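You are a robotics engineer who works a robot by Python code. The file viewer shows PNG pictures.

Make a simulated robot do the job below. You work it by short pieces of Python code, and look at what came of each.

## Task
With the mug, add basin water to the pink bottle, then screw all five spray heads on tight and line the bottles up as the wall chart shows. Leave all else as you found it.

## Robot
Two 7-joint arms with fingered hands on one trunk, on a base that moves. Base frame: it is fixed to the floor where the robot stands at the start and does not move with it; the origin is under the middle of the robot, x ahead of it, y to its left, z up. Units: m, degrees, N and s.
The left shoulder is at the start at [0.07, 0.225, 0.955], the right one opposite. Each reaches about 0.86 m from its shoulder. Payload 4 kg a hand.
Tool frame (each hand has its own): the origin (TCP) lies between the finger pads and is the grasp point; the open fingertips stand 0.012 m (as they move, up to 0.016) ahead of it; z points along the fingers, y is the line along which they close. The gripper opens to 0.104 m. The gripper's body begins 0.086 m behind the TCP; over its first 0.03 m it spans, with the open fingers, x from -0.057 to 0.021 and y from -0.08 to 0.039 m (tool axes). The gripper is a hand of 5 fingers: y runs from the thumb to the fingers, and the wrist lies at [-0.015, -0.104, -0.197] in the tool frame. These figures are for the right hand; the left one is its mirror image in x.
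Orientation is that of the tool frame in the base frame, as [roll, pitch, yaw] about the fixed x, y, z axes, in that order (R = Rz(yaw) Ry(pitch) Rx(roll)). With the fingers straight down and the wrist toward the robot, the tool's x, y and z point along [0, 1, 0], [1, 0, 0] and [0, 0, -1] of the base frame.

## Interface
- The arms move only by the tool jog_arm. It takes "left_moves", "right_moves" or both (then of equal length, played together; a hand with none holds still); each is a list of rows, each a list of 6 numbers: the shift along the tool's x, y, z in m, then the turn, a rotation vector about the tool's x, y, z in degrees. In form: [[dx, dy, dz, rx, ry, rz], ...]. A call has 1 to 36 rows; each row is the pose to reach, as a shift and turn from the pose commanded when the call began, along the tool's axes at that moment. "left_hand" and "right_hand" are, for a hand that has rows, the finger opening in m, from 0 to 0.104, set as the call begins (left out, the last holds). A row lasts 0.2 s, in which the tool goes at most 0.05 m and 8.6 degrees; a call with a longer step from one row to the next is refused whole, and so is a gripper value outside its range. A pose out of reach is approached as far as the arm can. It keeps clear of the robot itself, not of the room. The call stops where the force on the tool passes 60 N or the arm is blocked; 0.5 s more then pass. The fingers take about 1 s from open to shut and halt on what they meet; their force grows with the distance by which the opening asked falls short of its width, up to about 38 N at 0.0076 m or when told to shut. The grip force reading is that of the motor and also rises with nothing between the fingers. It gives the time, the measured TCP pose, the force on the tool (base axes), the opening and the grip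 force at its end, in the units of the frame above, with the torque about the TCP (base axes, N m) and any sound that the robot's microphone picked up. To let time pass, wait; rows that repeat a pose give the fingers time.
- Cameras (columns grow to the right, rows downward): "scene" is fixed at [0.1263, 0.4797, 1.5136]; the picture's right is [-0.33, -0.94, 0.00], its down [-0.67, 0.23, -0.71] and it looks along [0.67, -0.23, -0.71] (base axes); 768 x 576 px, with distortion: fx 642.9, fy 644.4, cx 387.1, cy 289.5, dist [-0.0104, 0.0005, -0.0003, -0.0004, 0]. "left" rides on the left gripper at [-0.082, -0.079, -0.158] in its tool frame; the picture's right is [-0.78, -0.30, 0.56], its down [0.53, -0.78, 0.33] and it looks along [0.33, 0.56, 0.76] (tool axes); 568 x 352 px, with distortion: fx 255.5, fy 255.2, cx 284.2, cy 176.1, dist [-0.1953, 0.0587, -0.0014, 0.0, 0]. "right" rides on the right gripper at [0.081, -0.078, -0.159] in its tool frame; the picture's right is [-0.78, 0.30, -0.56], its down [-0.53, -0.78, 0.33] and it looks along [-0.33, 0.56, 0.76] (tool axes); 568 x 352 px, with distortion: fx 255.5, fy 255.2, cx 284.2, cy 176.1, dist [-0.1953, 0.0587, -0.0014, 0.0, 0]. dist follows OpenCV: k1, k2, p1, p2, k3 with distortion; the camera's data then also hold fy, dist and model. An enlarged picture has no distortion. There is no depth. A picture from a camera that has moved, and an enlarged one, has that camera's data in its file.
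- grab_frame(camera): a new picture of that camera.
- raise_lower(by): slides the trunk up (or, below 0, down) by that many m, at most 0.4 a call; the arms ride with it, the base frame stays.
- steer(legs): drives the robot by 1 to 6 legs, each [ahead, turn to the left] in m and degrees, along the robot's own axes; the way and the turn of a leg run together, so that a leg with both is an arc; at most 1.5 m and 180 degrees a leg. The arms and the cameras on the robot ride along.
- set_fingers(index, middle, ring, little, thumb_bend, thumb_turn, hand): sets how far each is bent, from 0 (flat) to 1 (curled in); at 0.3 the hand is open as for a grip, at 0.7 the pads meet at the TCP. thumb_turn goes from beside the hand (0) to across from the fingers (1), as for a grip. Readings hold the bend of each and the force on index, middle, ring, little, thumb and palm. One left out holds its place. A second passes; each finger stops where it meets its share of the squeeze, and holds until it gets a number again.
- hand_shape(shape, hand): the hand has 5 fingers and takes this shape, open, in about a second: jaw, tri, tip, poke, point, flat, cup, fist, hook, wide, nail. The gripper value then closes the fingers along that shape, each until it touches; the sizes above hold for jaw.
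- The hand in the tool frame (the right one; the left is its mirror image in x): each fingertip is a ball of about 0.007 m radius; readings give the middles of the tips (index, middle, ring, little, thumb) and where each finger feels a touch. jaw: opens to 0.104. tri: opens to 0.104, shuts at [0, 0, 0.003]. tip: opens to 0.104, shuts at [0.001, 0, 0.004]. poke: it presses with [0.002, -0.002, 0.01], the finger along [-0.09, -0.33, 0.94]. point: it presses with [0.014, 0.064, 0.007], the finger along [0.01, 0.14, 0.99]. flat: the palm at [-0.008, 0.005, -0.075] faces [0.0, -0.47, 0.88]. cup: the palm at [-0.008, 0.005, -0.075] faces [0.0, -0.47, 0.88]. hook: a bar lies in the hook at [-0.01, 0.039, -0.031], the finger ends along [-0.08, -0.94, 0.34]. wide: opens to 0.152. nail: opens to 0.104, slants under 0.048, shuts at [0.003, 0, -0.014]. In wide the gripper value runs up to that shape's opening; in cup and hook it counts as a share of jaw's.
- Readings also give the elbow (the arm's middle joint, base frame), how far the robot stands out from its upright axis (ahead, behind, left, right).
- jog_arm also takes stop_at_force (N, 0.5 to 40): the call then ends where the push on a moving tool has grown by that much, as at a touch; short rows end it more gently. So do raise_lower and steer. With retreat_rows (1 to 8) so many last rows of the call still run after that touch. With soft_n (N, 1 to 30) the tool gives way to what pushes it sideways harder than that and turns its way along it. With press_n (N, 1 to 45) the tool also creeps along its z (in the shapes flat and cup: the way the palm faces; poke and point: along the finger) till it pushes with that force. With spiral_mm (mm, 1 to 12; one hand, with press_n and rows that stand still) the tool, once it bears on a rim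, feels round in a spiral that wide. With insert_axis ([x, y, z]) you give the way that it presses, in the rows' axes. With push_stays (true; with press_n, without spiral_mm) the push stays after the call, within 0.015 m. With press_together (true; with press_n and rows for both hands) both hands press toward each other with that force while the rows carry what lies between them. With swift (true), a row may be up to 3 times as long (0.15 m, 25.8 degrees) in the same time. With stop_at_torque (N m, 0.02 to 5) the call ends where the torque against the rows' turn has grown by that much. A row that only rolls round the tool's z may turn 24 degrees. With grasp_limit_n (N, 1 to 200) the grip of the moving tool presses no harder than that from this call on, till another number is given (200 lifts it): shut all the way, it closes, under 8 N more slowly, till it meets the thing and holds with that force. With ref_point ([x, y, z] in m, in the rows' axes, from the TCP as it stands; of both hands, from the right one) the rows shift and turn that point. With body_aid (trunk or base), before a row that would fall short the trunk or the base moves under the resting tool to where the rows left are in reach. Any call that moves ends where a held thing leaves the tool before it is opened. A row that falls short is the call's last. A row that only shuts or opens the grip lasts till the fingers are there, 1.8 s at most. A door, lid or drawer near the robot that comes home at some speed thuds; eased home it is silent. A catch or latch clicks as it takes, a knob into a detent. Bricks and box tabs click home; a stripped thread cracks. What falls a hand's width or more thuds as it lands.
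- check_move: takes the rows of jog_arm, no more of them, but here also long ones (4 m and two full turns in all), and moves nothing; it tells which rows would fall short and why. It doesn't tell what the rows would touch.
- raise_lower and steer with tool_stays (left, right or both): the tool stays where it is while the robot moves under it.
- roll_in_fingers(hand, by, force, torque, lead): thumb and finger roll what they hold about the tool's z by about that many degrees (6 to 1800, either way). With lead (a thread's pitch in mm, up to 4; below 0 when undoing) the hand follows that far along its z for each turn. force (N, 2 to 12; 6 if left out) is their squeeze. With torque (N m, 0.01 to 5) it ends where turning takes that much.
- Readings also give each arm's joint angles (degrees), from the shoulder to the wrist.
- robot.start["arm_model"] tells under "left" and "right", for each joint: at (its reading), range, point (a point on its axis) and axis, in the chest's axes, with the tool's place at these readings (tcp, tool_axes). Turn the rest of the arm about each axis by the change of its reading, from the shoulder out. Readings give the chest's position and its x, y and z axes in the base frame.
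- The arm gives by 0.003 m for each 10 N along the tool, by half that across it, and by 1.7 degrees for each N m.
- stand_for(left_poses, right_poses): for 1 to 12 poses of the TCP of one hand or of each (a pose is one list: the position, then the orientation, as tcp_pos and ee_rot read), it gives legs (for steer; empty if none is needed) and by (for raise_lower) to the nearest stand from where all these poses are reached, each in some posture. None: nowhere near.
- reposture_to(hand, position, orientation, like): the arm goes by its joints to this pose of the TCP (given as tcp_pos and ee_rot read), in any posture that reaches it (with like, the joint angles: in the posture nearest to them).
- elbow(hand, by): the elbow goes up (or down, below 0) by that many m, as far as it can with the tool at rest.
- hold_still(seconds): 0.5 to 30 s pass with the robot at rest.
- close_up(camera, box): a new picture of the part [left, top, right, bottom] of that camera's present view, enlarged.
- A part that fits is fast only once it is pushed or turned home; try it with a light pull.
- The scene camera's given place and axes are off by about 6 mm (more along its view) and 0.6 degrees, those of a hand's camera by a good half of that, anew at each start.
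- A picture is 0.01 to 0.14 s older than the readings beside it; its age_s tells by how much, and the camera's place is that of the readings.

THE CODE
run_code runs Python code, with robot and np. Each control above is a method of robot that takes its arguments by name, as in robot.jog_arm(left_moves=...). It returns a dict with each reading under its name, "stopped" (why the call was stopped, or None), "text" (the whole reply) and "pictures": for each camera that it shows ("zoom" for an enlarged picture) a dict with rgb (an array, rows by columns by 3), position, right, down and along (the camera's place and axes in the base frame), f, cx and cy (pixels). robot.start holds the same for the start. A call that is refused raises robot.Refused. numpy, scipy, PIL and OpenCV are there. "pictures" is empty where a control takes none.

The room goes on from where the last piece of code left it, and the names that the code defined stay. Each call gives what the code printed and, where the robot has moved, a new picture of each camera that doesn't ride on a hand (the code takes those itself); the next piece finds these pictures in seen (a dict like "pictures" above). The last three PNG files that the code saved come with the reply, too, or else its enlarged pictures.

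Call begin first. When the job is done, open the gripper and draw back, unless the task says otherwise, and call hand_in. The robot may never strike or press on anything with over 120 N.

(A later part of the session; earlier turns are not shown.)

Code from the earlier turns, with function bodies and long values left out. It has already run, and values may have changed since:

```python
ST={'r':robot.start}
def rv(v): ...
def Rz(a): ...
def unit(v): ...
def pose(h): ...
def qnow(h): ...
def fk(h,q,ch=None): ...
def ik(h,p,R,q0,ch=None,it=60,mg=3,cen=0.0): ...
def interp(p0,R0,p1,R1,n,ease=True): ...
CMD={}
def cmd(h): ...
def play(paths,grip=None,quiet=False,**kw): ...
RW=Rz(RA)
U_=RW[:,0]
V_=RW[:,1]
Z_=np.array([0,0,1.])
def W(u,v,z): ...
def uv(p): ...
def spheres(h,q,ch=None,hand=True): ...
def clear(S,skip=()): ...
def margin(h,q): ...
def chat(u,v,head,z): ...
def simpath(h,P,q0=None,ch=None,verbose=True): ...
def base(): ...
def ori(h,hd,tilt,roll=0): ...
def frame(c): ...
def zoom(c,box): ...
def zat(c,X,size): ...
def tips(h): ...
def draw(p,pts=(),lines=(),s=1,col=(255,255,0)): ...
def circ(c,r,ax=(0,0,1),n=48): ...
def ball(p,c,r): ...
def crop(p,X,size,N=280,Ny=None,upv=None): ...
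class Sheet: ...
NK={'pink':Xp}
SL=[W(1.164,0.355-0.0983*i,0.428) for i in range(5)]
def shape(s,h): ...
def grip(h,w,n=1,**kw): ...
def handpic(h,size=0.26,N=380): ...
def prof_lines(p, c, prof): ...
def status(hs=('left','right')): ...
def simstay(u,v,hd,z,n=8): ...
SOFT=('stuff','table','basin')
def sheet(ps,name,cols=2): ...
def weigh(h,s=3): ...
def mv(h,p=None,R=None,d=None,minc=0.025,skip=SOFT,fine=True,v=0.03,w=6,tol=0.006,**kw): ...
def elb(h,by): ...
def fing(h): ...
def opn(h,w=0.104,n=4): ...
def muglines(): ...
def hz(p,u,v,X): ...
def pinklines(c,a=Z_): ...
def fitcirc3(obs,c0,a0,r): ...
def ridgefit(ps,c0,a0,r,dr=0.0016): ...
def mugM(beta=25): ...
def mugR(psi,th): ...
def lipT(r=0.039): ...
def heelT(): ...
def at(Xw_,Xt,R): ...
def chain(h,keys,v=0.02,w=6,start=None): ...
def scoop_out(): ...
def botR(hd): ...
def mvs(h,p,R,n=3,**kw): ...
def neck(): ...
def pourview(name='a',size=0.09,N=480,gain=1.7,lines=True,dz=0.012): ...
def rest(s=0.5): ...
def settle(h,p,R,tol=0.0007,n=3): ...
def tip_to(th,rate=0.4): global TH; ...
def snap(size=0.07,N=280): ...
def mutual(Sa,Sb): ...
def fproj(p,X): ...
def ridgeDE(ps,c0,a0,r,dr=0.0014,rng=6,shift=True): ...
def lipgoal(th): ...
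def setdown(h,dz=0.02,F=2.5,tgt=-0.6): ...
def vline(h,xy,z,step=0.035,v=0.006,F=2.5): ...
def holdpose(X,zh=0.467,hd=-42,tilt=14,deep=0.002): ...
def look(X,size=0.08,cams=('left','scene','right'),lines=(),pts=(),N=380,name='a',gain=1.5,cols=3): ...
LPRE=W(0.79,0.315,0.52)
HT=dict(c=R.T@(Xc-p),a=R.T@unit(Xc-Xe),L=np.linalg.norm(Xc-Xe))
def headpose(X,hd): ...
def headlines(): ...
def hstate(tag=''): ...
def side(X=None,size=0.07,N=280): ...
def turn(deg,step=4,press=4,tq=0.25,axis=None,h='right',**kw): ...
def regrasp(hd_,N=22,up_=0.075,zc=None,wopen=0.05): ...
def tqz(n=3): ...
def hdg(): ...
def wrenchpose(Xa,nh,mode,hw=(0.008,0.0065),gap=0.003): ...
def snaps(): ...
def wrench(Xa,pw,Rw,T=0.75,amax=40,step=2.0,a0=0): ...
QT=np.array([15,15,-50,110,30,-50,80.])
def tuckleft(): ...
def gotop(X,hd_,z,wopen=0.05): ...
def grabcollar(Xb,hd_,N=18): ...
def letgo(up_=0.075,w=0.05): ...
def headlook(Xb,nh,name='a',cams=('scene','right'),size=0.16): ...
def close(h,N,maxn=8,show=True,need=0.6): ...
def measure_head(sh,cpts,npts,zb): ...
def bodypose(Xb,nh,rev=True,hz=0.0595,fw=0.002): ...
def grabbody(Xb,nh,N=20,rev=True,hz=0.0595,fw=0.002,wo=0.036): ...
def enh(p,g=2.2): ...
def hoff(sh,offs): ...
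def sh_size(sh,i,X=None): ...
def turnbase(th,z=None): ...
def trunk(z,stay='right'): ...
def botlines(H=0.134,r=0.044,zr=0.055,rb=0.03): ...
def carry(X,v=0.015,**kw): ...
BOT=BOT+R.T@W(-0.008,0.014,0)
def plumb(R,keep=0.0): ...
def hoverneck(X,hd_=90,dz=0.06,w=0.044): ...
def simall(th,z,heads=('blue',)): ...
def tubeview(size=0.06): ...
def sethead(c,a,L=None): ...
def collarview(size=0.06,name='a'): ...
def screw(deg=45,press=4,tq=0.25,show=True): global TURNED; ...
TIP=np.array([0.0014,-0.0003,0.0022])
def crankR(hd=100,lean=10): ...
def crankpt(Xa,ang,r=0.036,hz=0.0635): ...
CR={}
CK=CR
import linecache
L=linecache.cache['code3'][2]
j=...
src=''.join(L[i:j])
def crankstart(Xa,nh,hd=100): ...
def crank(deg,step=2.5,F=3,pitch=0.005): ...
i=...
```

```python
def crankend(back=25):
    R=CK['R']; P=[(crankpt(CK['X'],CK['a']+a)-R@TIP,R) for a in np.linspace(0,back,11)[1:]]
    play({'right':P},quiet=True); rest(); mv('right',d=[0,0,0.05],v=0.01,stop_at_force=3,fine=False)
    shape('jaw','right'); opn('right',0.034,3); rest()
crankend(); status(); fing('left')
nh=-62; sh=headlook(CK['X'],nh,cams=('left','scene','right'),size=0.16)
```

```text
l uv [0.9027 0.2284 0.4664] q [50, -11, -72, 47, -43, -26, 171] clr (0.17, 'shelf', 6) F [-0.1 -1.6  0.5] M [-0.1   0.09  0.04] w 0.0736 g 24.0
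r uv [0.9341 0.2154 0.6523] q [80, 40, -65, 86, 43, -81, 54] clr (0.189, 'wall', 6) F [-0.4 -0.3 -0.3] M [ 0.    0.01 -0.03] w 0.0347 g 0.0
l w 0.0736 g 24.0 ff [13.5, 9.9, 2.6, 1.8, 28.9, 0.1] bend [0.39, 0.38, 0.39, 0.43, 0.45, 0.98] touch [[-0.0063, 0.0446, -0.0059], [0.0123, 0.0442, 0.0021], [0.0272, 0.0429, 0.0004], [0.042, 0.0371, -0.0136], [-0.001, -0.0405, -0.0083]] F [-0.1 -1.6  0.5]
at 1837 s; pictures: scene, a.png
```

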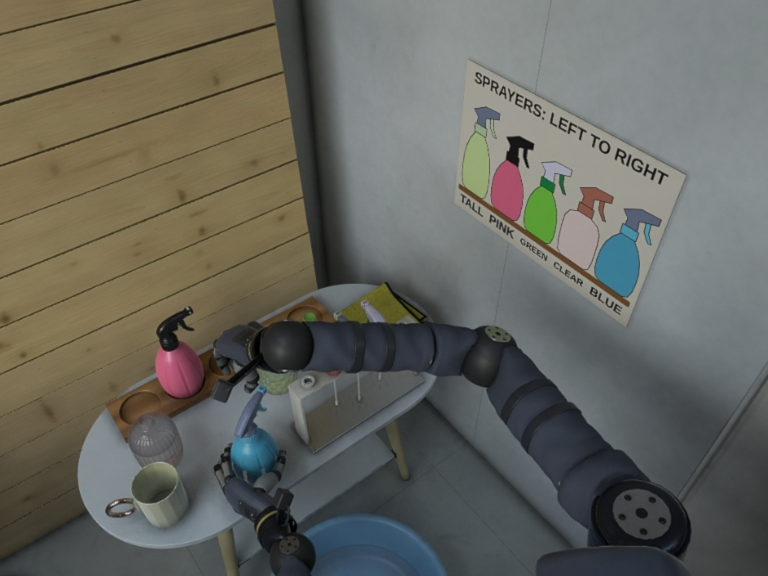

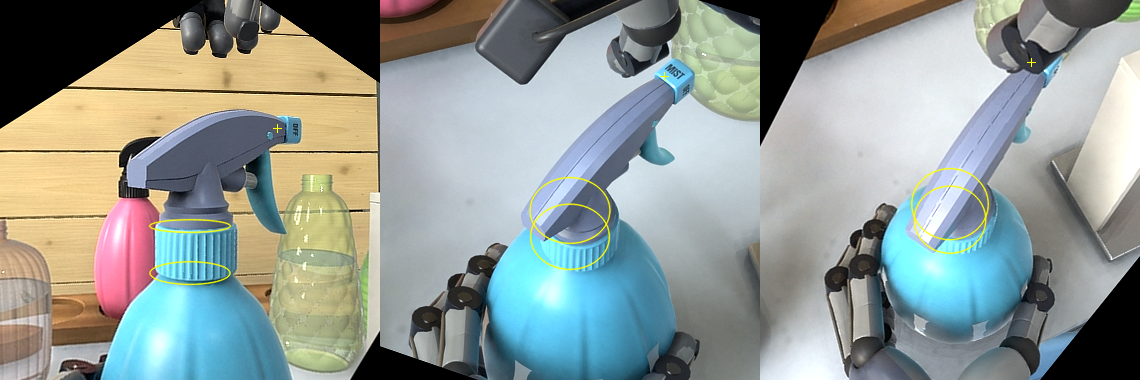

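```python
sh.tri((196,274),(579,238),(957,212))
Xa,nh=measure_head(sh,[(579,238),(957,212)],[(676,74)],0.5385)
pw,Rw=wrenchpose(Xa,nh,'B',hw=(0.011,0.008)); print(uv(pw))
```

```text
tri uv [0.9013 0.2313 0.5363] err mm [1.1 1.5 1.4]
axis [0.8999 0.2312 0.5385] [array([0.8981, 0.2317]), array([0.9017, 0.2307])] nozzle -64 0.0547
wrench heading 98 need 0.0580 have 0.0564 lean 6.4
[0.9048 0.2276 0.598 ]
at 1837 s; pictures: none, as the robot has not moved
```

```python
opn('right',0.040,2); opn('right',0.036,3); rest()
pw,Rw=wrenchpose(Xa,nh,'B',hw=(0.011,0.008))
mv('right',pw+[0,0,0.035],Rw); r=mv('right',pw,Rw,v=0.005,stop_at_force=2.0,fine=False); assert not r['stopped']
settle('right',pw,Rw,tol=0.001,n=2); fing('right')
sh=headlook(Xa,nh,cams=('left','scene','right'),size=0.16,name='b')
close('left',28)
a=wrench(Xa,pw,Rw,T=0.65,amax=40)
sh=headlook(Xa,nh,cams=('left','scene','right'),size=0.16)
```

```text
wrench heading 97 need 0.0580 have 0.0586 lean 6.5
r w 0.0376 g 0.1 ff [0.1, 0.1, 0.1, 0.1, 0.0, 0.1] bend [0.57, 0.56, 0.56, 0.56, 0.54, 1.0] touch None F [ 0.3 -0.6 -0.2]
l w 0.0712 g 27.9 ff [16.6, 10.6, 3.6, 2.1, 32.5, 0.0] bend [0.39, 0.38, 0.38, 0.43, 0.48, 0.99] touch [[-0.0056, 0.0446, -0.0059], [0.0112, 0.0448, 0.0021], [0.0269, 0.0447, 0.0018], [0.0419, 0.0387, -0.0142], [0.0006, -0.041, -0.0085]] F [-1.3  1.1 -0.7]
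2 [0. 0.] [0.1, 0.0, 0.0, 0.0, 0.0] F [ 0.5 -0.8 -0.5] wl 0.0706  
4 [-0.01  0.  ] [0.0, 0.1, 0.0, 0.0, 0.0] F [-0.8  0.8  0.1] wl 0.0703  
6 [0.04 0.  ] [0.0, 0.0, 0.0, 0.1, 0.0] F [-0.2 -1.  -0.5] wl 0.0717  
8 [ 0.01 -0.01] [0.1, 0.0, 0.5, 0.0, 0.0] F [ 1.  -0.1  0.8] wl 0.0715  
10 [ 0.05 -0.02] [0.0, 0.1, 1.0, 0.0, 0.0] F [ 0.7 -0.3 -0.5] wl 0.0707  
12 [ 0.06 -0.03] [0.0, 0.0, 1.7, 0.0, 0.4] F [0.7 1.  0.2] wl 0.0707  
14 [ 0.09 -0.08] [0.0, 0.0, 2.4, 0.2, 0.7] F [1.6 0.1 0.9] wl 0.0711  
16 [ 0.18 -0.2 ] [0.1, 0.1, 4.4, 0.0, 2.2] F [ 1.3  1.9 -0.5] wl 0.0711  
18 [ 0.22 -0.24] [0.1, 0.0, 5.4, 0.1, 2.9] F [ 2.3  1.3 -0.1] wl 0.0712  
20 [ 0.29 -0.27] [0.1, 0.1, 6.2, 0.1, 4.3] F [2.6 1.2 0.4] wl 0.0712  
22 [ 0.34 -0.32] [0.1, 0.0, 6.8, 0.0, 4.5] F [ 1.9  1.6 -0.3] wl 0.0712  
24 [ 0.39 -0.4 ] [0.1, 0.0, 7.8, 0.0, 6.1] F [1.2 1.5 0.1] wl 0.0712  
26 [ 0.42 -0.44] [0.0, 0.0, 8.4, 0.0, 6.8] F [ 0.   2.4 -1.3] wl 0.0715  
28 [ 0.49 -0.46] [0.0, 0.0, 9.3, 0.1, 7.9] F [ 0.6  1.6 -1.4] wl 0.071  
30 [ 0.55 -0.56] [0.0, 0.0, 10.3, 0.0, 8.7] F [1.2 1.  0.2] wl 0.0709  
32 [ 0.57 -0.58] [0.0, 0.0, 10.9, 0.1, 10.1] F [ 0.6  1.1 -0.8] wl 0.0709  
34 [ 0.64 -0.64] [0.0, 0.1, 12.2, 0.2, 10.7] F [1.1 1.1 1.4] wl 0.0709  
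36 [ 0.67 -0.67] [0.0, 0.1, 12.5, 0.1, 11.5] F [ 1.7  1.1 -0.4] wl 0.0709
at 1886 s; pictures: scene, b.png, a.png
```

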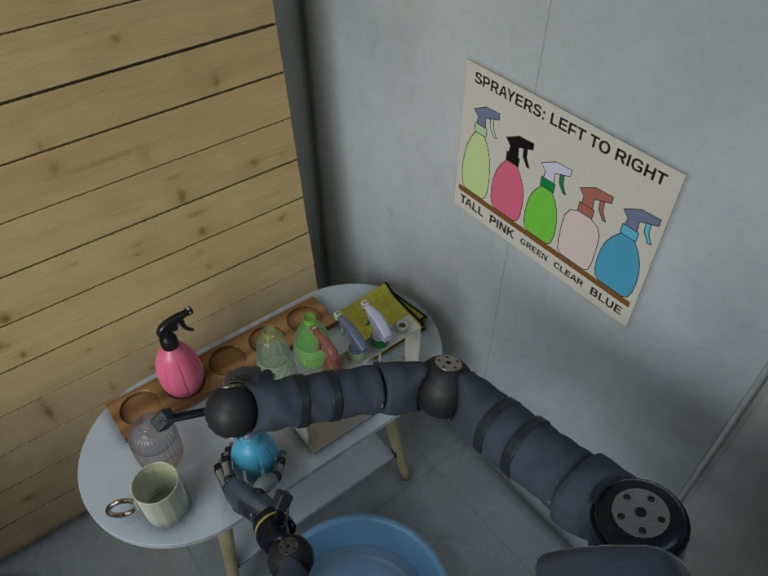

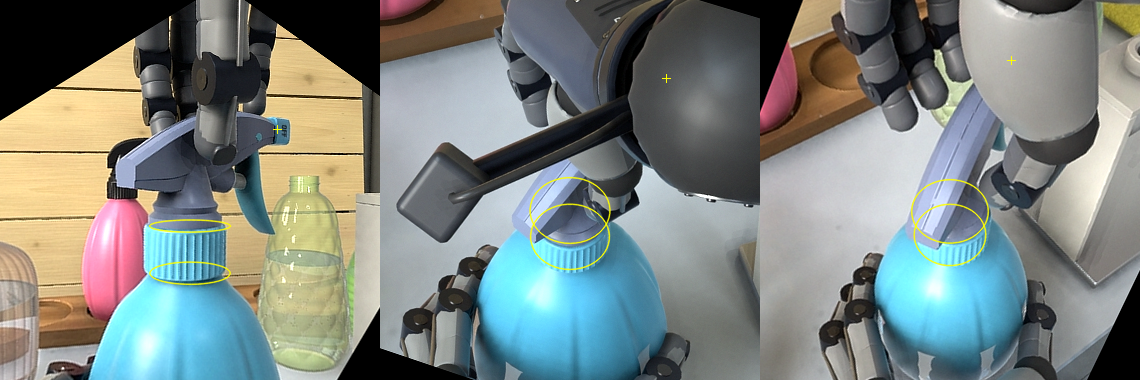

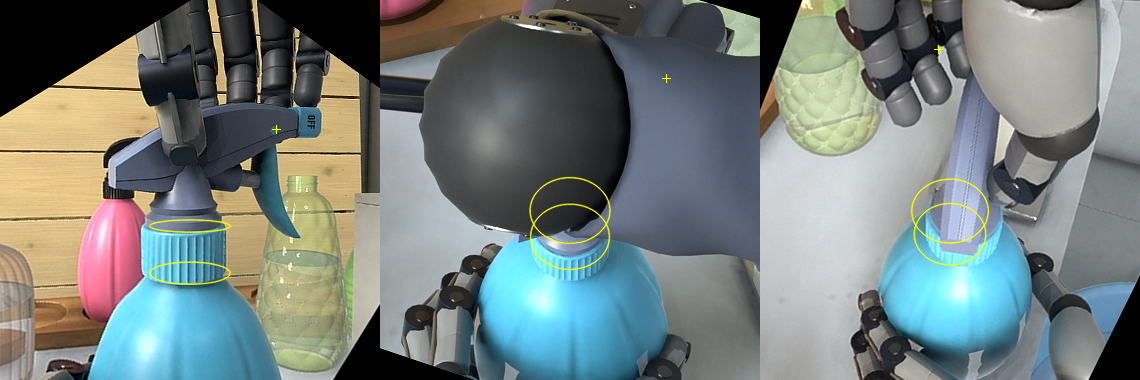

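```python
a=wrench(Xa,pw,Rw,T=0.78,amax=46,a0=a)
def unwind(Xa,pw,Rw,a,back=20):
    P=[(Xa+Rz(-x)@(pw-Xa),Rz(-x)@Rw) for x in np.linspace(a,a-back,9)[1:]]; play({'right':P},quiet=True); print(tqz(2)); fing('right')
unwind(Xa,pw,Rw,a,18)
```

```text
38 [ 0.68 -0.69] [0.1, 0.0, 13.9, 0.1, 12.5] F [0.2 0.8 0.3] wl 0.0709  
40 [ 0.68 -0.74] [0.0, 0.0, 13.9, 0.0, 13.0] F [-0.3  1.5 -1.5] wl 0.0709  
42 [ 0.72 -0.72] [0.0, 0.1, 14.2, 0.1, 13.3] F [-0.   0.3  0.1] wl 0.0709  
44 [ 0.7 -0.7] [0.0, 0.0, 13.2, 0.0, 13.0] F [ 0.4  0.5 -1.4] wl 0.0708  
46 [ 0.89 -0.88] [0.1, 0.0, 16.5, 0.0, 16.2] F [ 0.  2. -3.] wl 0.0708  
[ 0.015 -0.005]
r w 0.0342 g 0.0 ff [0.0, 0.1, 0.1, 0.0, 0.8, 0.0] bend [0.57, 0.56, 0.58, 0.56, 0.58, 1.0] touch [None, None, None, None, [0.0012, -0.0172, 0.0033]] F [-0.1 -0.8 -0.2]
at 1902 s; pictures: scene
```

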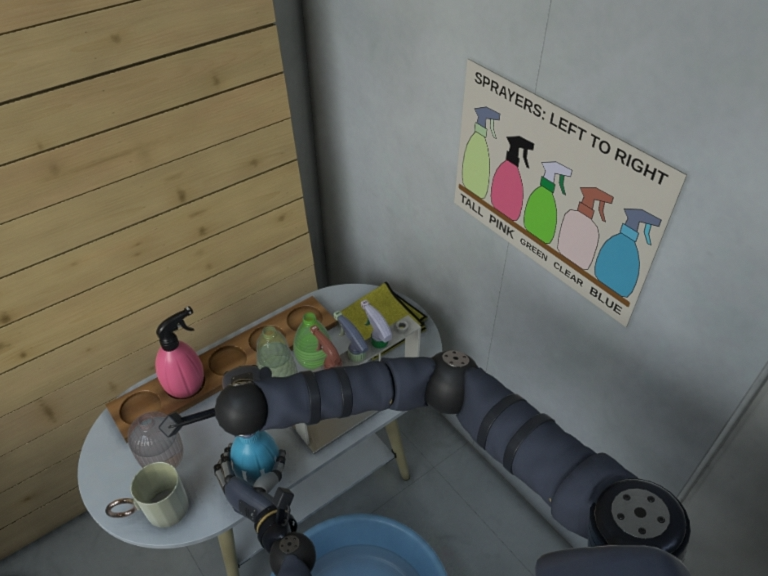

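```python
opn('right',0.044,3); rest(); CMD.pop('right',None)
r=mv('right',d=[0,0,0.055],v=0.008,stop_at_force=2.5,fine=False); assert not r['stopped']
mv('right',np.r_[Xa[:2],0.665]+0.01*U_,ori('right',110,90))
sh=look(Xa+[0,0,0.0],0.22,cams=('left','scene','right'),N=460,gain=1.7,lines=[circ(Xa,0.017)])
```

```text
at 1917 s; pictures: scene, a.png
```

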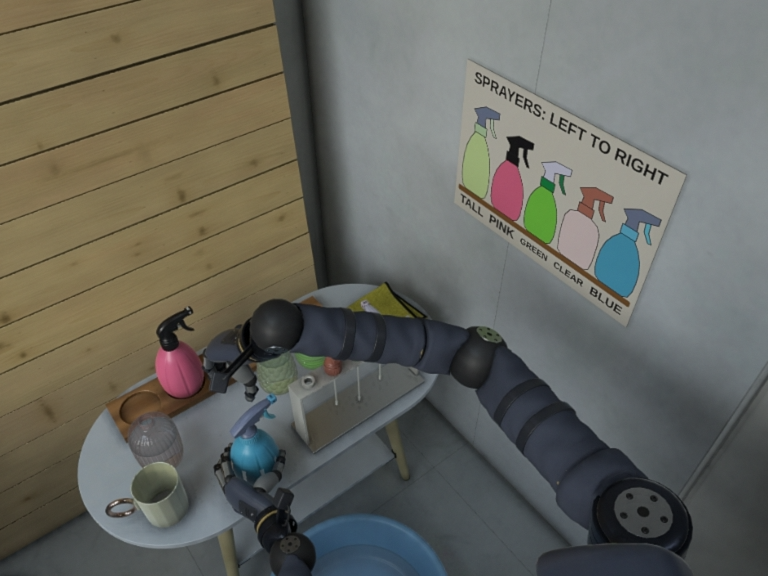

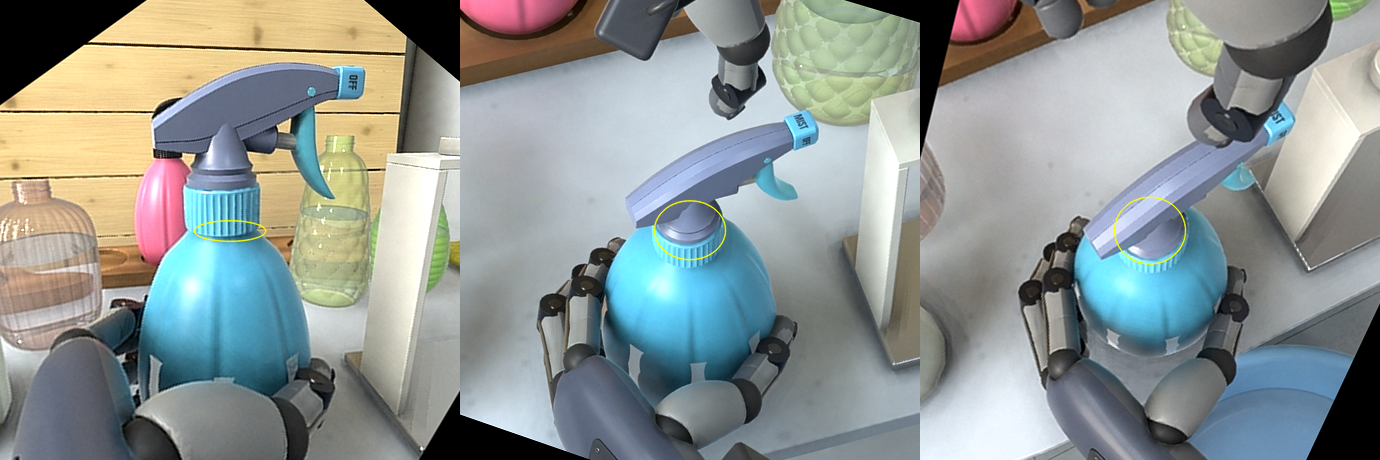

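```python
Xa,nh=measure_head(sh,[(689,232),(1152,236)],[(800,122)],0.5375)
def leftaway():
    CMD.pop('left',None); w=ST['r']['left_gripper_width']; close('left',8,need=0.3) if False else None
    opn('left',min(0.104,w+0.016),3); opn('left',0.104,3); rest(); CMD.pop('left',None); p,R=pose('left')
    r=mv('left',p-0.075*R[:,2],R,v=0.008,stop_at_force=2.5,fine=False); assert not r['stopped']
    mv('left',LPRE,R,fine=False); tuckleft()
leftaway()
sh=headlook(Xa,nh,cams=('scene','right'),size=0.16)
```

```text
axis [0.898  0.2315 0.5375] [array([0.8992, 0.2316]), array([0.8967, 0.2314])] nozzle -87 0.0536
Traceback (most recent call last):
  File "code158", line 6, in leftaway
    mv('left',LPRE,R,fine=False); tuckleft()
                                  ~~~~~~~~^^
  File "code98", line 4, in tuckleft
    x,X,_,_=fk('left',QT); mvs('left',x,X,4); status(('left',))
                           ~~~^^^^^^^^^^^^^^
  File "code54", line 4, in mvs
    for k in interp(p0,R0,np.array(p),R,n,ease=False): mv(h,*k,fine=False,**kw)
                                                       ~~^^^^^^^^^^^^^^^^^^^^^^
  File "code33", line 9, in mv
    if me>0.003 or wc[0]<minc: raise RuntimeError('not moved %s err %.4f %s q %s'%(h,me,wc,q.round()))
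                               ^^^^^^^^^^^^^^^^^^^^^^^^^^^^^^^^^^^^^^^^^^^^^^^^^^^^^^^^^^^^^^^^^^^^^^^
RuntimeError: not moved left err 0.0000 (0.014, 'shelf', 6) q [ 44.  22. -74. 100. -12. -39. 144.]
at 1933 s; pictures: scene
```

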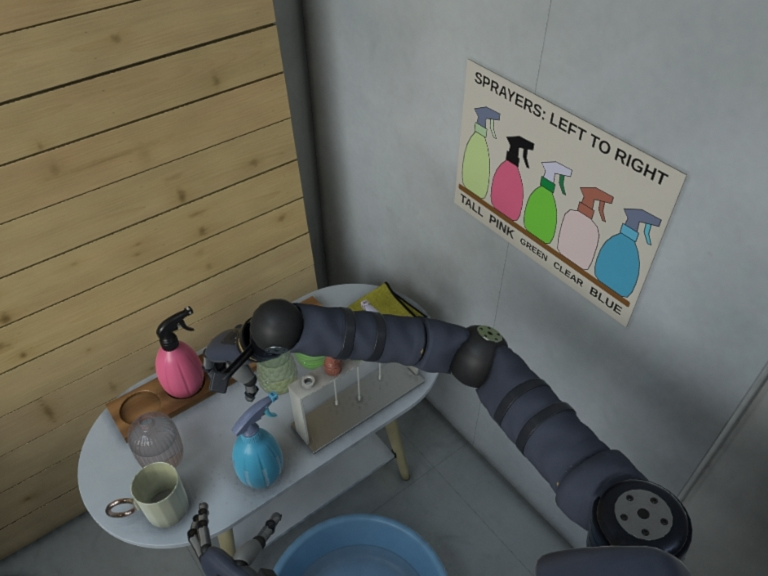

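```python
status(('left',)); elb('left',-0.10); status(('left',))
def tuckleft():
    x,X,_,_=fk('left',QT); p0,R0=cmd('left')
    for k in interp(p0,R0,x,X,4,ease=False):
        q,e=ik('left',*k,qnow('left'))
        if clear(spheres('left',q),SOFT)[0]<0.06: elb('left',-0.06)
        mv('left',*k,fine=False)
    status(('left',))
tuckleft()
sh=headlook(Xa,nh,cams=('scene','right'),size=0.16)
```

```text
l uv [0.7898 0.3151 0.5213] q [42, 18, -68, 94, -22, -39, 148] clr (0.035, 'shelf', 6) F [ 0.7  0.2 -0.9] M [-0.   -0.01 -0.02] w 0.0955 g 0.1
elbow left [0.2812 0.4228 0.4653] [19, -2, -33, 94, -4, -31, 91] left hand out of reach, approached as far as the arm can: row 1
l uv [0.79   0.315  0.5212] q [19, -2, -33, 94, -4, -31, 91] clr (0.173, 'shelf', 6) F [ 0.6 -0.3 -0.4] M [ 0.02 -0.01  0.01] w 0.0955 g 0.0
l uv [0.6168 0.2005 0.4317] q [16, 16, -52, 110, 29, -48, 83] clr (0.091, 'shelf', 6) F [ 0.5 -0.1  0. ] M [-0.01  0.03  0.  ] w 0.0955 g 0.1
at 1943 s; pictures: scene, a.png
```

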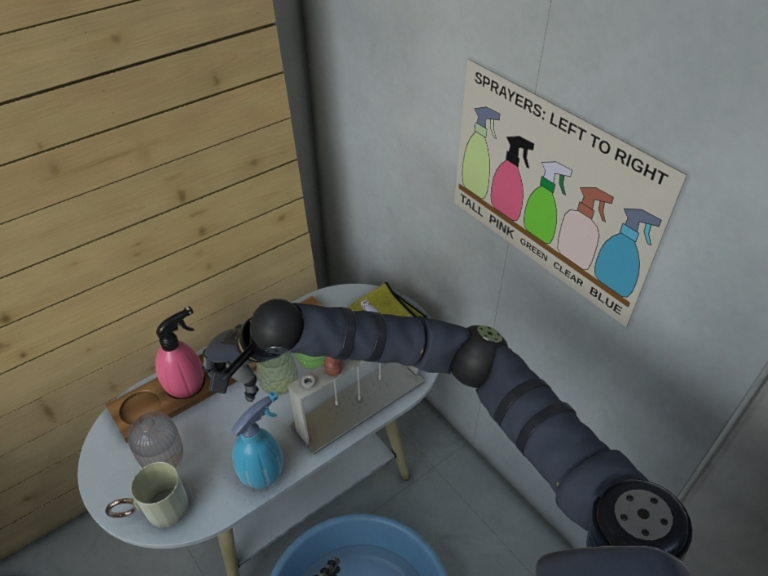

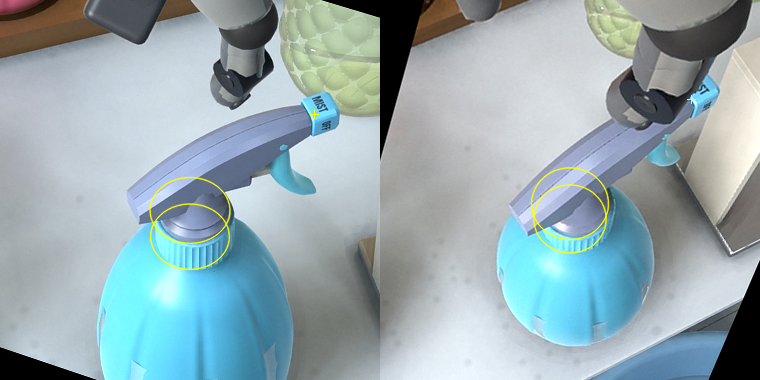

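```python
Xa,nh=measure_head(sh,[(195,238),(574,221)],[(319,104)],0.5375)
def simcarry(path,R,ths=(50,56,62,68),zs=(0.79,0.83)):
    b=base()
    for th in ths:
        for z in zs:
            q=qnow('right'); p,R0=pose('right')
            for s in np.linspace(0,1,8): ch=chat(b[0],b[1],b[2]+(th-b[2])*s,b[3]+(z-b[3])*s); q,e=ik('right',p,R0,q,ch)
            P=chain('right',[(x,R) for x in path],v=0.03,start=(p,R0)); o=[]
            for k in P: q,e=ik('right',*k,q,ch); o.append((e,margin('right',q).min(),clear(spheres('right',q,ch),SOFT)[0]))
            o=np.array(o); print(th,z,'err %.4f margin %.0f clear %.3f'%(o[:,0].max(),o[:,1].min(),o[:,2].min()),q.round())
pg,Rg=bodypose(Xa,nh,hz=0.056,fw=0.003)
path=[pg,W(1.0,0.215,0.60),W(1.07,0.2,0.655),W(1.12,0.17,0.655),W(1.166,0.12,0.655),W(1.166,-0.04,0.655),W(1.166,-0.04,0.605)]
simcarry(path,Rg)
```

```text
axis [0.896  0.2299 0.5375] [array([0.8963, 0.2295]), array([0.8956, 0.2303])] nozzle -82 0.0568
50 0.79 err 0.1030 margin 3 clear 0.093 [ 86.  60.  -7.   6.  15. -54. -21.]
50 0.83 err 0.0330 margin 3 clear 0.097 [ 83.  60. -11.   5.  23. -49. -22.]
56 0.79 err 0.0245 margin 3 clear 0.092 [ 86.  68. -11.   5.  21. -54. -24.]
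56 0.83 err 0.0180 margin 3 clear 0.090 [ 78.  68. -13.   5.  31. -50. -24.]
62 0.79 err 0.0139 margin 5 clear 0.088 [ 81.  78. -31.   7.  46. -55. -24.]
62 0.83 err 0.0124 margin 5 clear 0.088 [ 68.  78. -37.   7.  65. -50. -24.]
68 0.79 err 0.0163 margin 5 clear 0.088 [ 68.  87. -31.   7.  61. -54. -26.]
68 0.83 err 0.0149 margin 5 clear 0.088 [ 39.  86. -33.   7.  91. -49. -26.]
at 1943 s; pictures: none, as the robot has not moved
```

```python
for lean in (5,7):
    print('lean',lean); Rl=rv(-lean*V_)@bodypose(Xa,-88)[1]; simcarry(path,Rl,ths=(60,65),zs=(0.80,0.83))
print([uv(s) for s in SL]); print(BOT)
```

```text
lean 5
60 0.8 err 0.0002 margin 15 clear 0.096 [ 66.  80. -46.  19.  66. -50.  -7.]
60 0.83 err 0.0002 margin 15 clear 0.096 [ 61.  79. -49.  17.  73. -46.  -7.]
65 0.8 err 0.0002 margin 13 clear 0.096 [ 54.  87. -46.  17.  80. -48. -10.]
65 0.83 err 0.0002 margin 12 clear 0.096 [ 52.  85. -55.  14.  92. -44. -11.]
lean 7
60 0.8 err 0.0002 margin 24 clear 0.099 [ 59.  85. -53.  27.  75. -47.   0.]
60 0.83 err 0.0002 margin 24 clear 0.099 [ 54.  84. -56.  26.  82. -42.   0.]
65 0.8 err 0.0002 margin 23 clear 0.099 [ 57.  92. -68.  26.  94. -42.  -3.]
65 0.83 err 0.0002 margin 23 clear 0.099 [ 53.  91. -74.  25. 104. -37.  -4.]
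[array([1.164, 0.355, 0.428]), array([1.164 , 0.2567, 0.428 ]), array([1.164 , 0.1584, 0.428 ]), array([1.164 , 0.0601, 0.428 ]), array([ 1.164 , -0.0382,  0.428 ])]
[ 0.0396 -0.0137  0.1906]
at 1943 s; pictures: none, as the robot has not moved
```

```python
trunk(0.81); turnbase(61); status()
Xa=W(0.896,0.2299,0.5375); nh=-84
def leanpose(Xb,nh,lean=6,hz=0.055,fw=0.003,off=0.003):
    p,R=bodypose(Xb,nh,hz=hz,fw=fw); R=rv(-lean*V_)@R
    return p+off*unit(np.r_[R[:2,1],0]),R
pg,Rg=leanpose(Xa,nh); mv('right',pg+[0,0,0.04],Rg,grip=0.04); status(('right',))
sh=headlook(Xa,nh,cams=('scene','right'),size=0.16)
```

```text
turnbase 1.8603543554084922e-05 (0.177, 'wall', 6) (0.088, 'shelf', 6) [ 64. 105. -61. 110.  69. -67.  53.]
None [ 0.1928  0.1596 62.0723  0.8099]
l uv [0.5024 0.4504 0.4694] q [17, 16, -52, 110, 29, -49, 83] clr (0.113, 'shelf', 16) F [ 0.2 -1.  -0.2] M [-0.03  0.02  0.02] w 0.0955 g 0.0
r uv [0.909  0.2435 0.6631] q [64, 105, -61, 109, 69, -67, 52] clr (0.19, 'wall', 6) F [ 0.  1. -1.] M [ 0.03 -0.03  0.  ] w 0.0444 g 0.0
r uv [0.8986 0.2283 0.6325] q [59, 102, -62, 117, 50, -81, 76] clr (0.206, 'wall', 6) F [0.2 0.3 0.1] M [ 0.01 -0.    0.01] w 0.0417 g 0.1
at 1960 s; pictures: scene, a.png
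```

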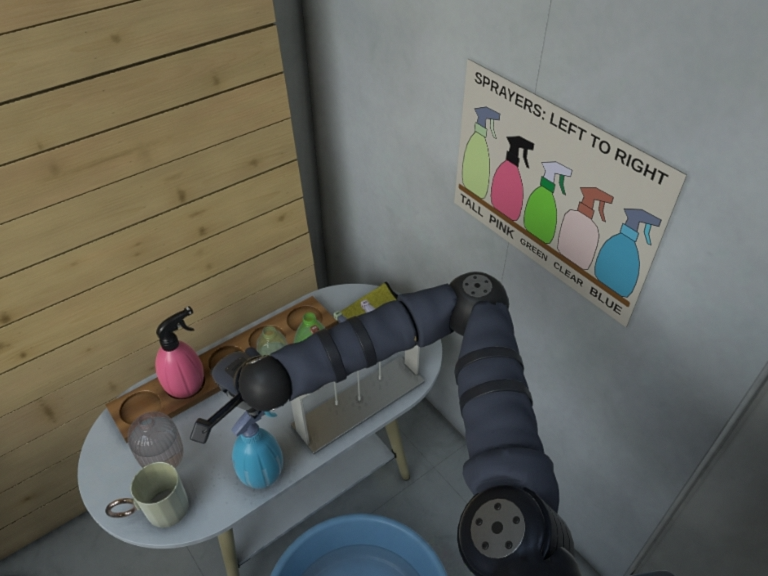

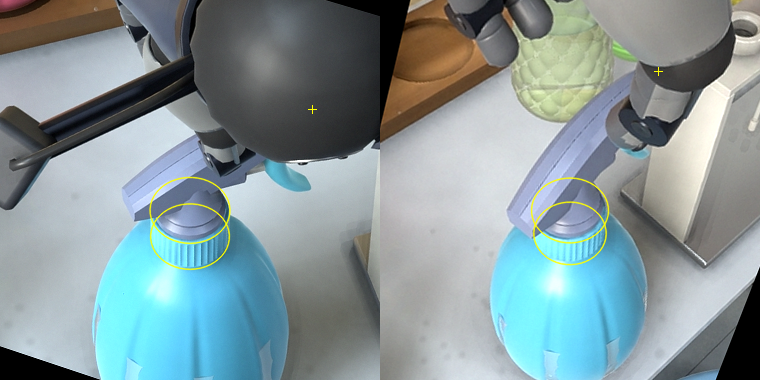

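```python
r=mv('right',pg,Rg,v=0.005,stop_at_force=2.5,fine=False); assert not r['stopped']
settle('right',pg,Rg,tol=0.001,n=2); close('right',28); rest(); CMD.pop('right',None)
p,R=pose('right'); HT['c']=R.T@(Xa-p); HT['a']=R.T@Z_; HT['n']=R.T@(RW@Rz(nh)[:,0]); BOT=R.T@(np.r_[Xa[:2],0.405]-p)
mv('right',d=[0,0,0.008],v=0.003,fine=False); f=weigh('right',1); print(uv(f),uv(ST['r']['right_moment'])); fing('right')
p,R=pose('right'); sh=look(p+R@BOT+[0,0,0.09],0.24,cams=('scene','right'),N=480,lines=botlines(H=0.1325))
```

```text
r w 0.0076 g 28.3 ff [17.8, 8.3, 2.1, 0.0, 27.8, 0.0] bend [0.66, 0.68, 0.7, 0.71, 0.64, 1.0] touch [[0.0047, 0.0085, 0.004], [-0.0099, 0.0049, 0.0024], [-0.0261, 0.001, -0.0021], None, [0.0001, -0.0086, 0.0031]] F [ 0.9 -0.9 -0.4]
[-0.0516  0.1324 -4.47  ] [-0.0128  0.0252 -0.02  ]
r w 0.0067 g 27.6 ff [14.0, 8.0, 3.1, 0.0, 25.1, 0.0] bend [0.68, 0.68, 0.69, 0.71, 0.64, 1.0] touch [[0.0026, 0.005, 0.0027], [-0.0114, 0.0062, 0.0034], [-0.0266, 0.0047, -0.001], None, [-0.0023, -0.0101, 0.003]] F [ 0.7  0.1 -4.9]
at 1976 s; pictures: scene, a.png
```

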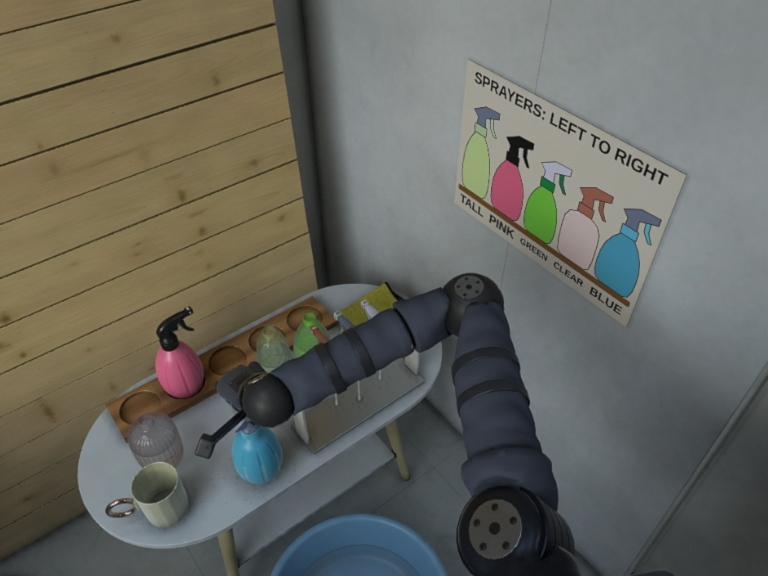

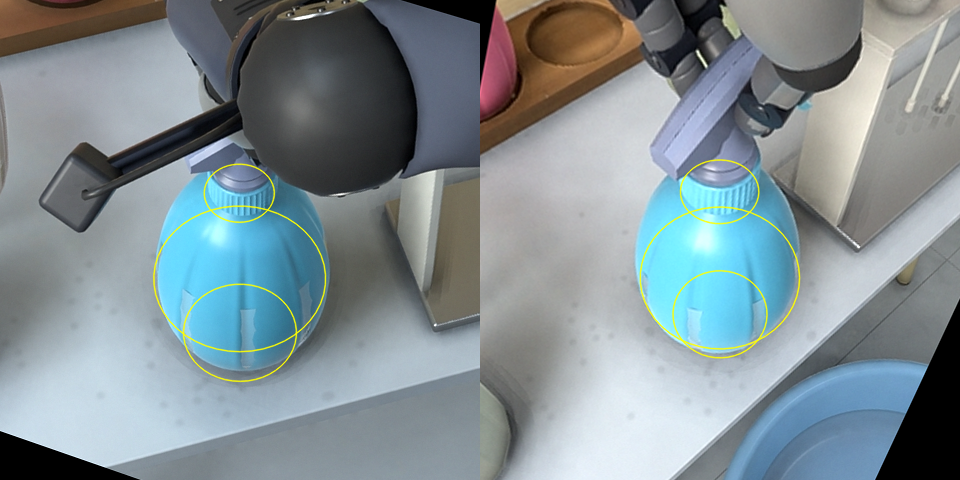

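```python
Rc=Rz(-4)@cmd('right')[1]
def botgo(u,v,z,R=None,sp=0.016,F=3.5):
    R=cmd('right')[1] if R is None else R
    r=mv('right',W(u,v,z)-R@BOT,R,v=sp,fine=False,stop_at_force=F); rr=ST['r']
    print('at',uv(pose('right')[0]+pose('right')[1]@BOT),'F',uv(rr['right_force']).round(1),'w',rr['right_gripper_width'],rr['right_finger forces'][:5]); assert not r['stopped']
def botlook(size=0.24,name='a',extra_=(),H=0.1325,r=0.044,zr=0.055,rb=0.03):
    p,R=pose('right'); return look(p+R@BOT+[0,0,0.07],size,cams=('scene','right'),N=480,lines=botlines(H=H,r=r,zr=zr,rb=rb)+list(extra_),name=name)
botgo(1.0,0.218,0.415,Rc); botgo(1.055,0.205,0.465); rest(); fing('right')
sh=botlook()
```

```text
at [0.9993 0.2196 0.4133] F [ 0.  -0.9 -4.5] w 0.0067 [15.2, 7.7, 2.5, 0.0, 25.3]
at [1.0555 0.2062 0.4664] F [ 0.5 -0.7 -3.1] w 0.0067 [15.1, 7.9, 2.2, 0.1, 25.3]
r w 0.0067 g 27.7 ff [15.1, 7.8, 2.4, 0.0, 25.3, 0.0] bend [0.67, 0.68, 0.69, 0.71, 0.64, 1.0] touch [[0.0055, 0.0074, 0.0043], [-0.0108, 0.0047, 0.0022], [-0.0267, 0.0045, -0.0006], None, [-0.001, -0.0098, 0.0035]] F [-0.5  0.7 -4.3]
at 1990 s; pictures: scene, a.png
```

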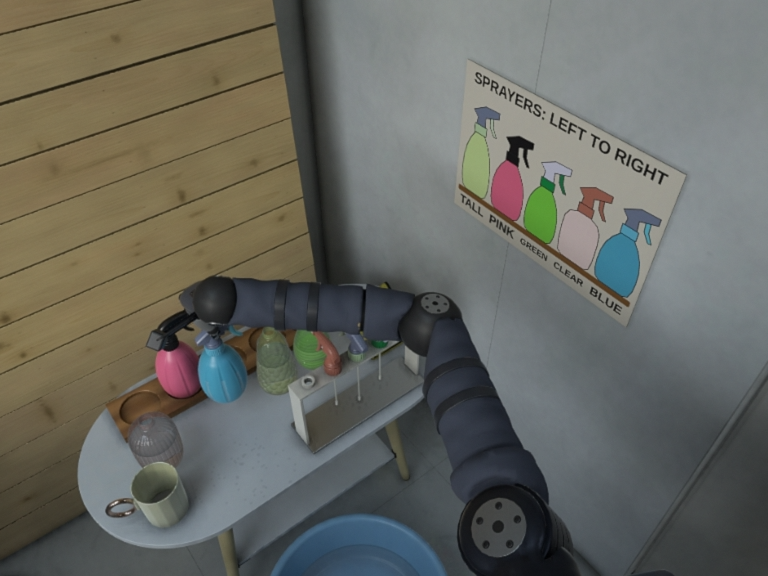

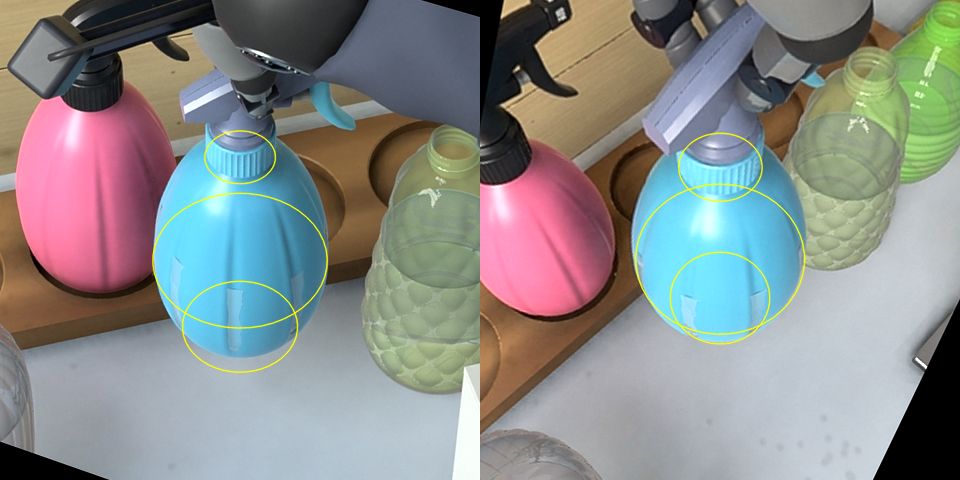

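```python
botgo(1.115,0.168,0.467); botgo(1.161,0.12,0.467); botgo(1.162,-0.038,0.467); botgo(1.161,-0.038,0.436,sp=0.01); rest(); status(('right',))
sh=botlook(0.2,extra_=[circ(SL[4],0.04)])
```

```text
at [1.1146 0.1705 0.4669] F [-0.3 -0.1 -4.2] w 0.0072 [15.8, 7.2, 2.2, 0.0, 25.5]
at [1.1627 0.1237 0.4672] F [ 0.   0.4 -5.1] w 0.0072 [16.0, 7.1, 2.1, 0.0, 25.3]
at [ 1.1628 -0.0327  0.4668] F [-0.1  0.  -4.6] w 0.0054 [15.3, 6.2, 2.9, 0.0, 24.7]
at [ 1.1637 -0.0359  0.4374] F [-0.5  0.5 -4.4] w 0.0054 [15.2, 6.1, 3.3, 0.0, 25.0]
r uv [ 1.1652 -0.0388  0.6242] q [54, 88, -49, 28, 77, -48, 0] clr (0.099, 'wood', 16) F [ 0.3  0.  -5.3] M [ 0.01  0.04 -0.02] w 0.0062 g 28.1
at 2009 s; pictures: scene, a.png
```

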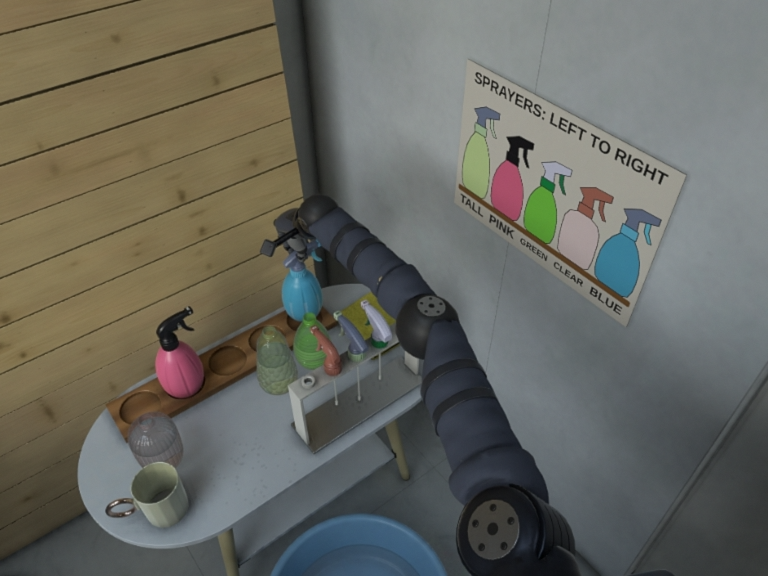

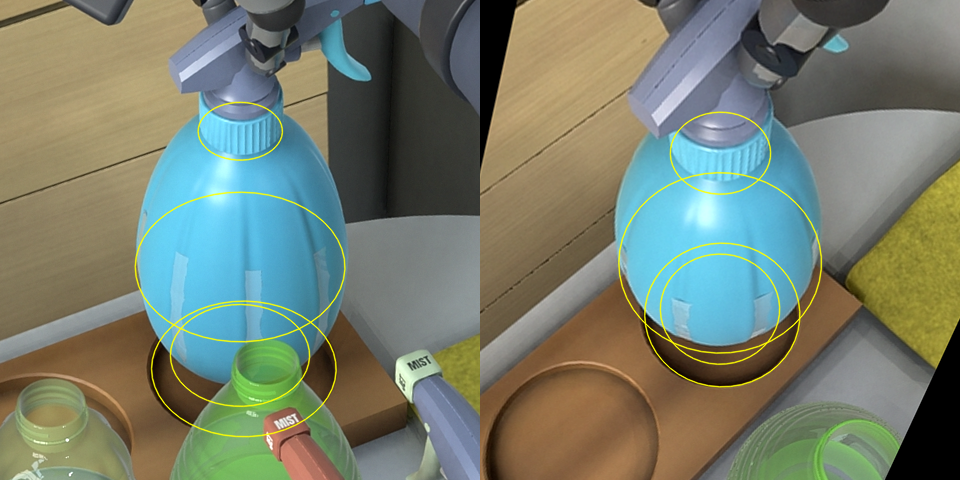

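```python
R=cmd('right')[1]; p=pose('right')[0]; CMD.pop('right',None)
mv('right',p+W(-0.006,-0.002,-0.007),R,v=0.003,fine=False,stop_at_force=2.5); rest()
sh=botlook(0.2,extra_=[circ(SL[4],0.04)],name='b')
f=setdown('right',0.022,F=3.0); p,R=pose('right'); print(uv(p+R@BOT)); fing('right')
sh=botlook(0.2,extra_=[circ(SL[4],0.04)])
```

```text
>> stopped in row 12 (right hand): the force on the tool changed by as much as was asked; the commanded pose now lies on the row's line, as far along as the tool got
stopped: stopped in row 12 (right hand): the force on the tool changed by as mu
  z 0.6030 F [ 0.16 -0.12 -2.6 ]
  z 0.6029 F [ 0.39 -0.4  -1.38]
  z 0.6021 F [ 0.22 -0.37  0.08]
[ 1.1554 -0.038   0.4155]
r w 0.0073 g 28.2 ff [16.0, 7.7, 2.7, 0.0, 26.0, 0.0] bend [0.68, 0.69, 0.7, 0.71, 0.64, 1.0] touch [[0.0063, 0.0054, 0.0025], [-0.0096, 0.0052, 0.0032], [-0.0272, 0.0039, -0.0012], None, [0.0011, -0.0102, 0.0031]] F [0.7 0.3 0. ]
at 2023 s; pictures: scene, b.png, a.png
```

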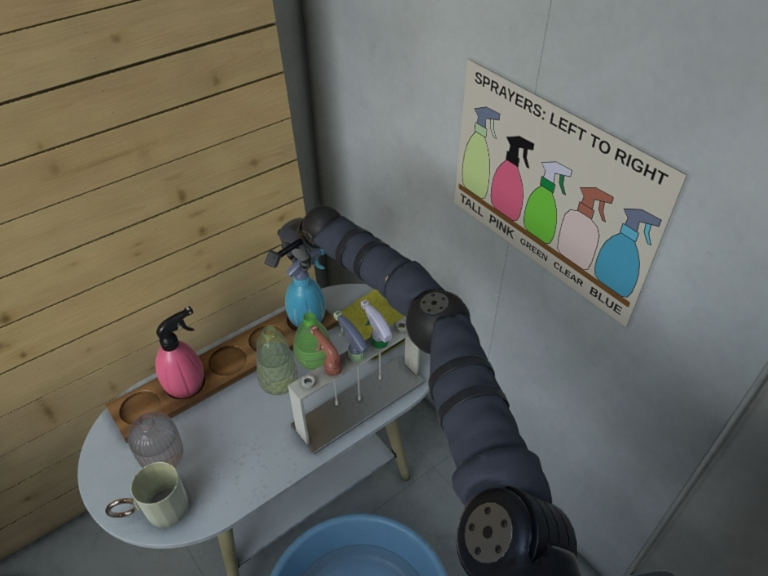

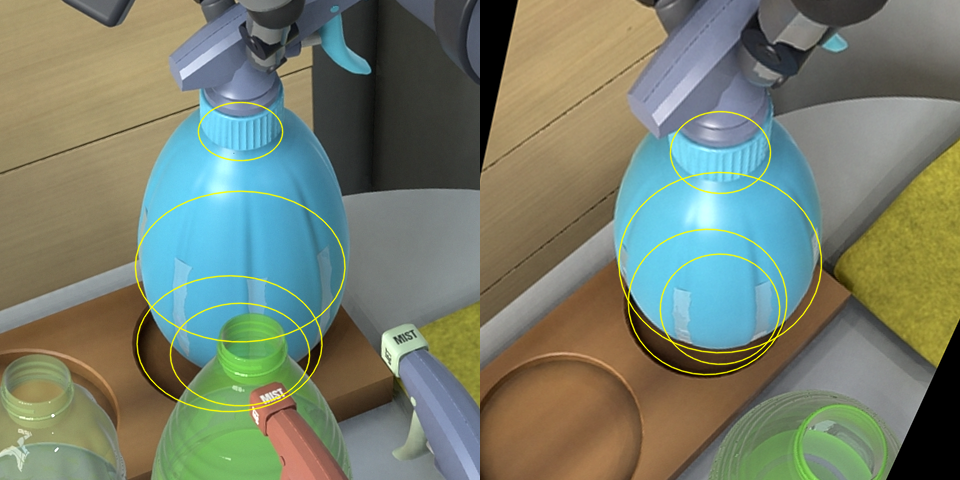

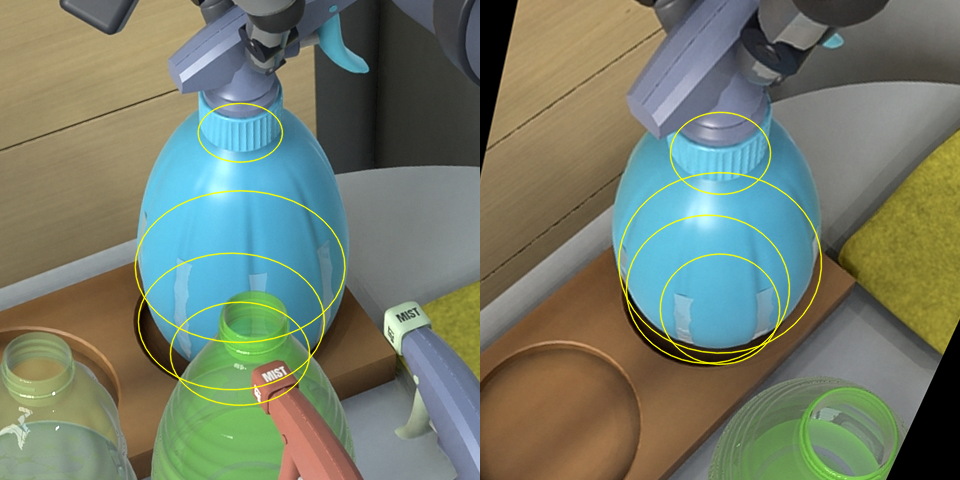

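```python
def release(up=0.05,w=0.044):
    CMD.pop('right',None); opn('right',0.026,3); opn('right',w,3); rest(); CMD.pop('right',None)
    r=mv('right',d=[0,0,up],v=0.008,stop_at_force=3,fine=False); assert not r['stopped']; rest()
release(0.045)
mv('right',W(1.12,0.02,0.69),cmd('right')[1],fine=False); rest()
sh=look(SL[4]+[0,0,0.06],0.24,cams=('scene','right'),N=480,lines=[circ(SL[4],0.04),circ(SL[4]+[0,0,0.1215],0.017)])
```

```text
at 2036 s; pictures: scene, a.png
```

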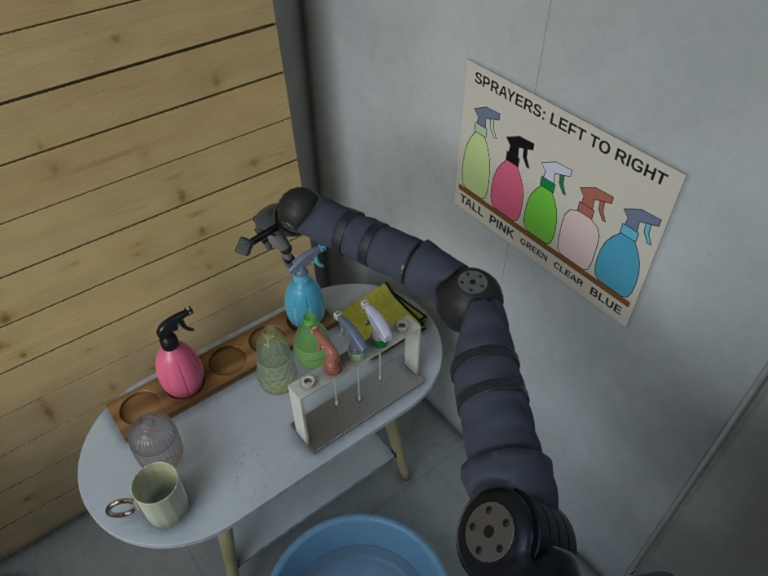

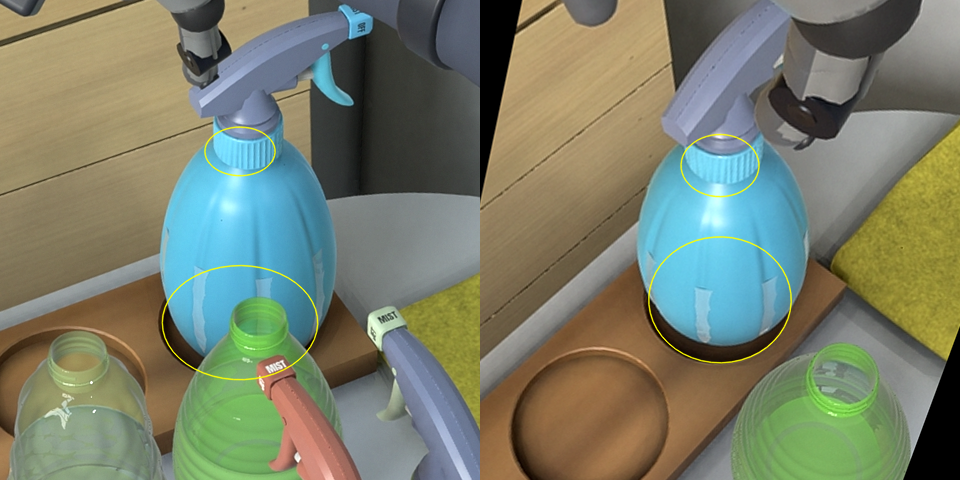

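```python
X=NK['clear']; R=ori('right',90,90)
P=chain('right',[(W(1.05,0.15,0.70),R),(np.r_[X[:2],0.69],R),(np.r_[X[:2],0.535],R),(W(1.03,0.29,0.54),R),(W(0.904,0.233,0.54),R)]); Q,me,w=simpath('right',P); assert me<0.002
mv('right',W(1.05,0.15,0.70),R,fine=False); shape('tri','right'); opn('right',0.044,3)
mvs('right',np.r_[X[:2],0.69],R,2); hoverneck(X); status(('right',))
sh=look(X,0.08,cams=('scene','right'),N=450,lines=[circ(X,0.0128)],name='b')
sh2=look(X-[0,0,0.05],0.24,cams=('scene','right'),N=450,lines=[circ(X,0.0128),circ(np.r_[X[:2],0.46],0.04)])
```

```text
sim right err 0.0002 clear (-0.05, 'stuff', 16, 34) margin 24 q [ 20. 104. -44. 111.  52. -60.  95.]
r uv [1.0395 0.3602 0.6021] q [56, 62, -36, 65, 36, -82, 53] clr (0.216, 'wood', 16) F [0.1 0.7 0.8] M [-0.02  0.01  0.04] w 0.0435 g 0.0
at 2052 s; pictures: scene, b.png, a.png
```

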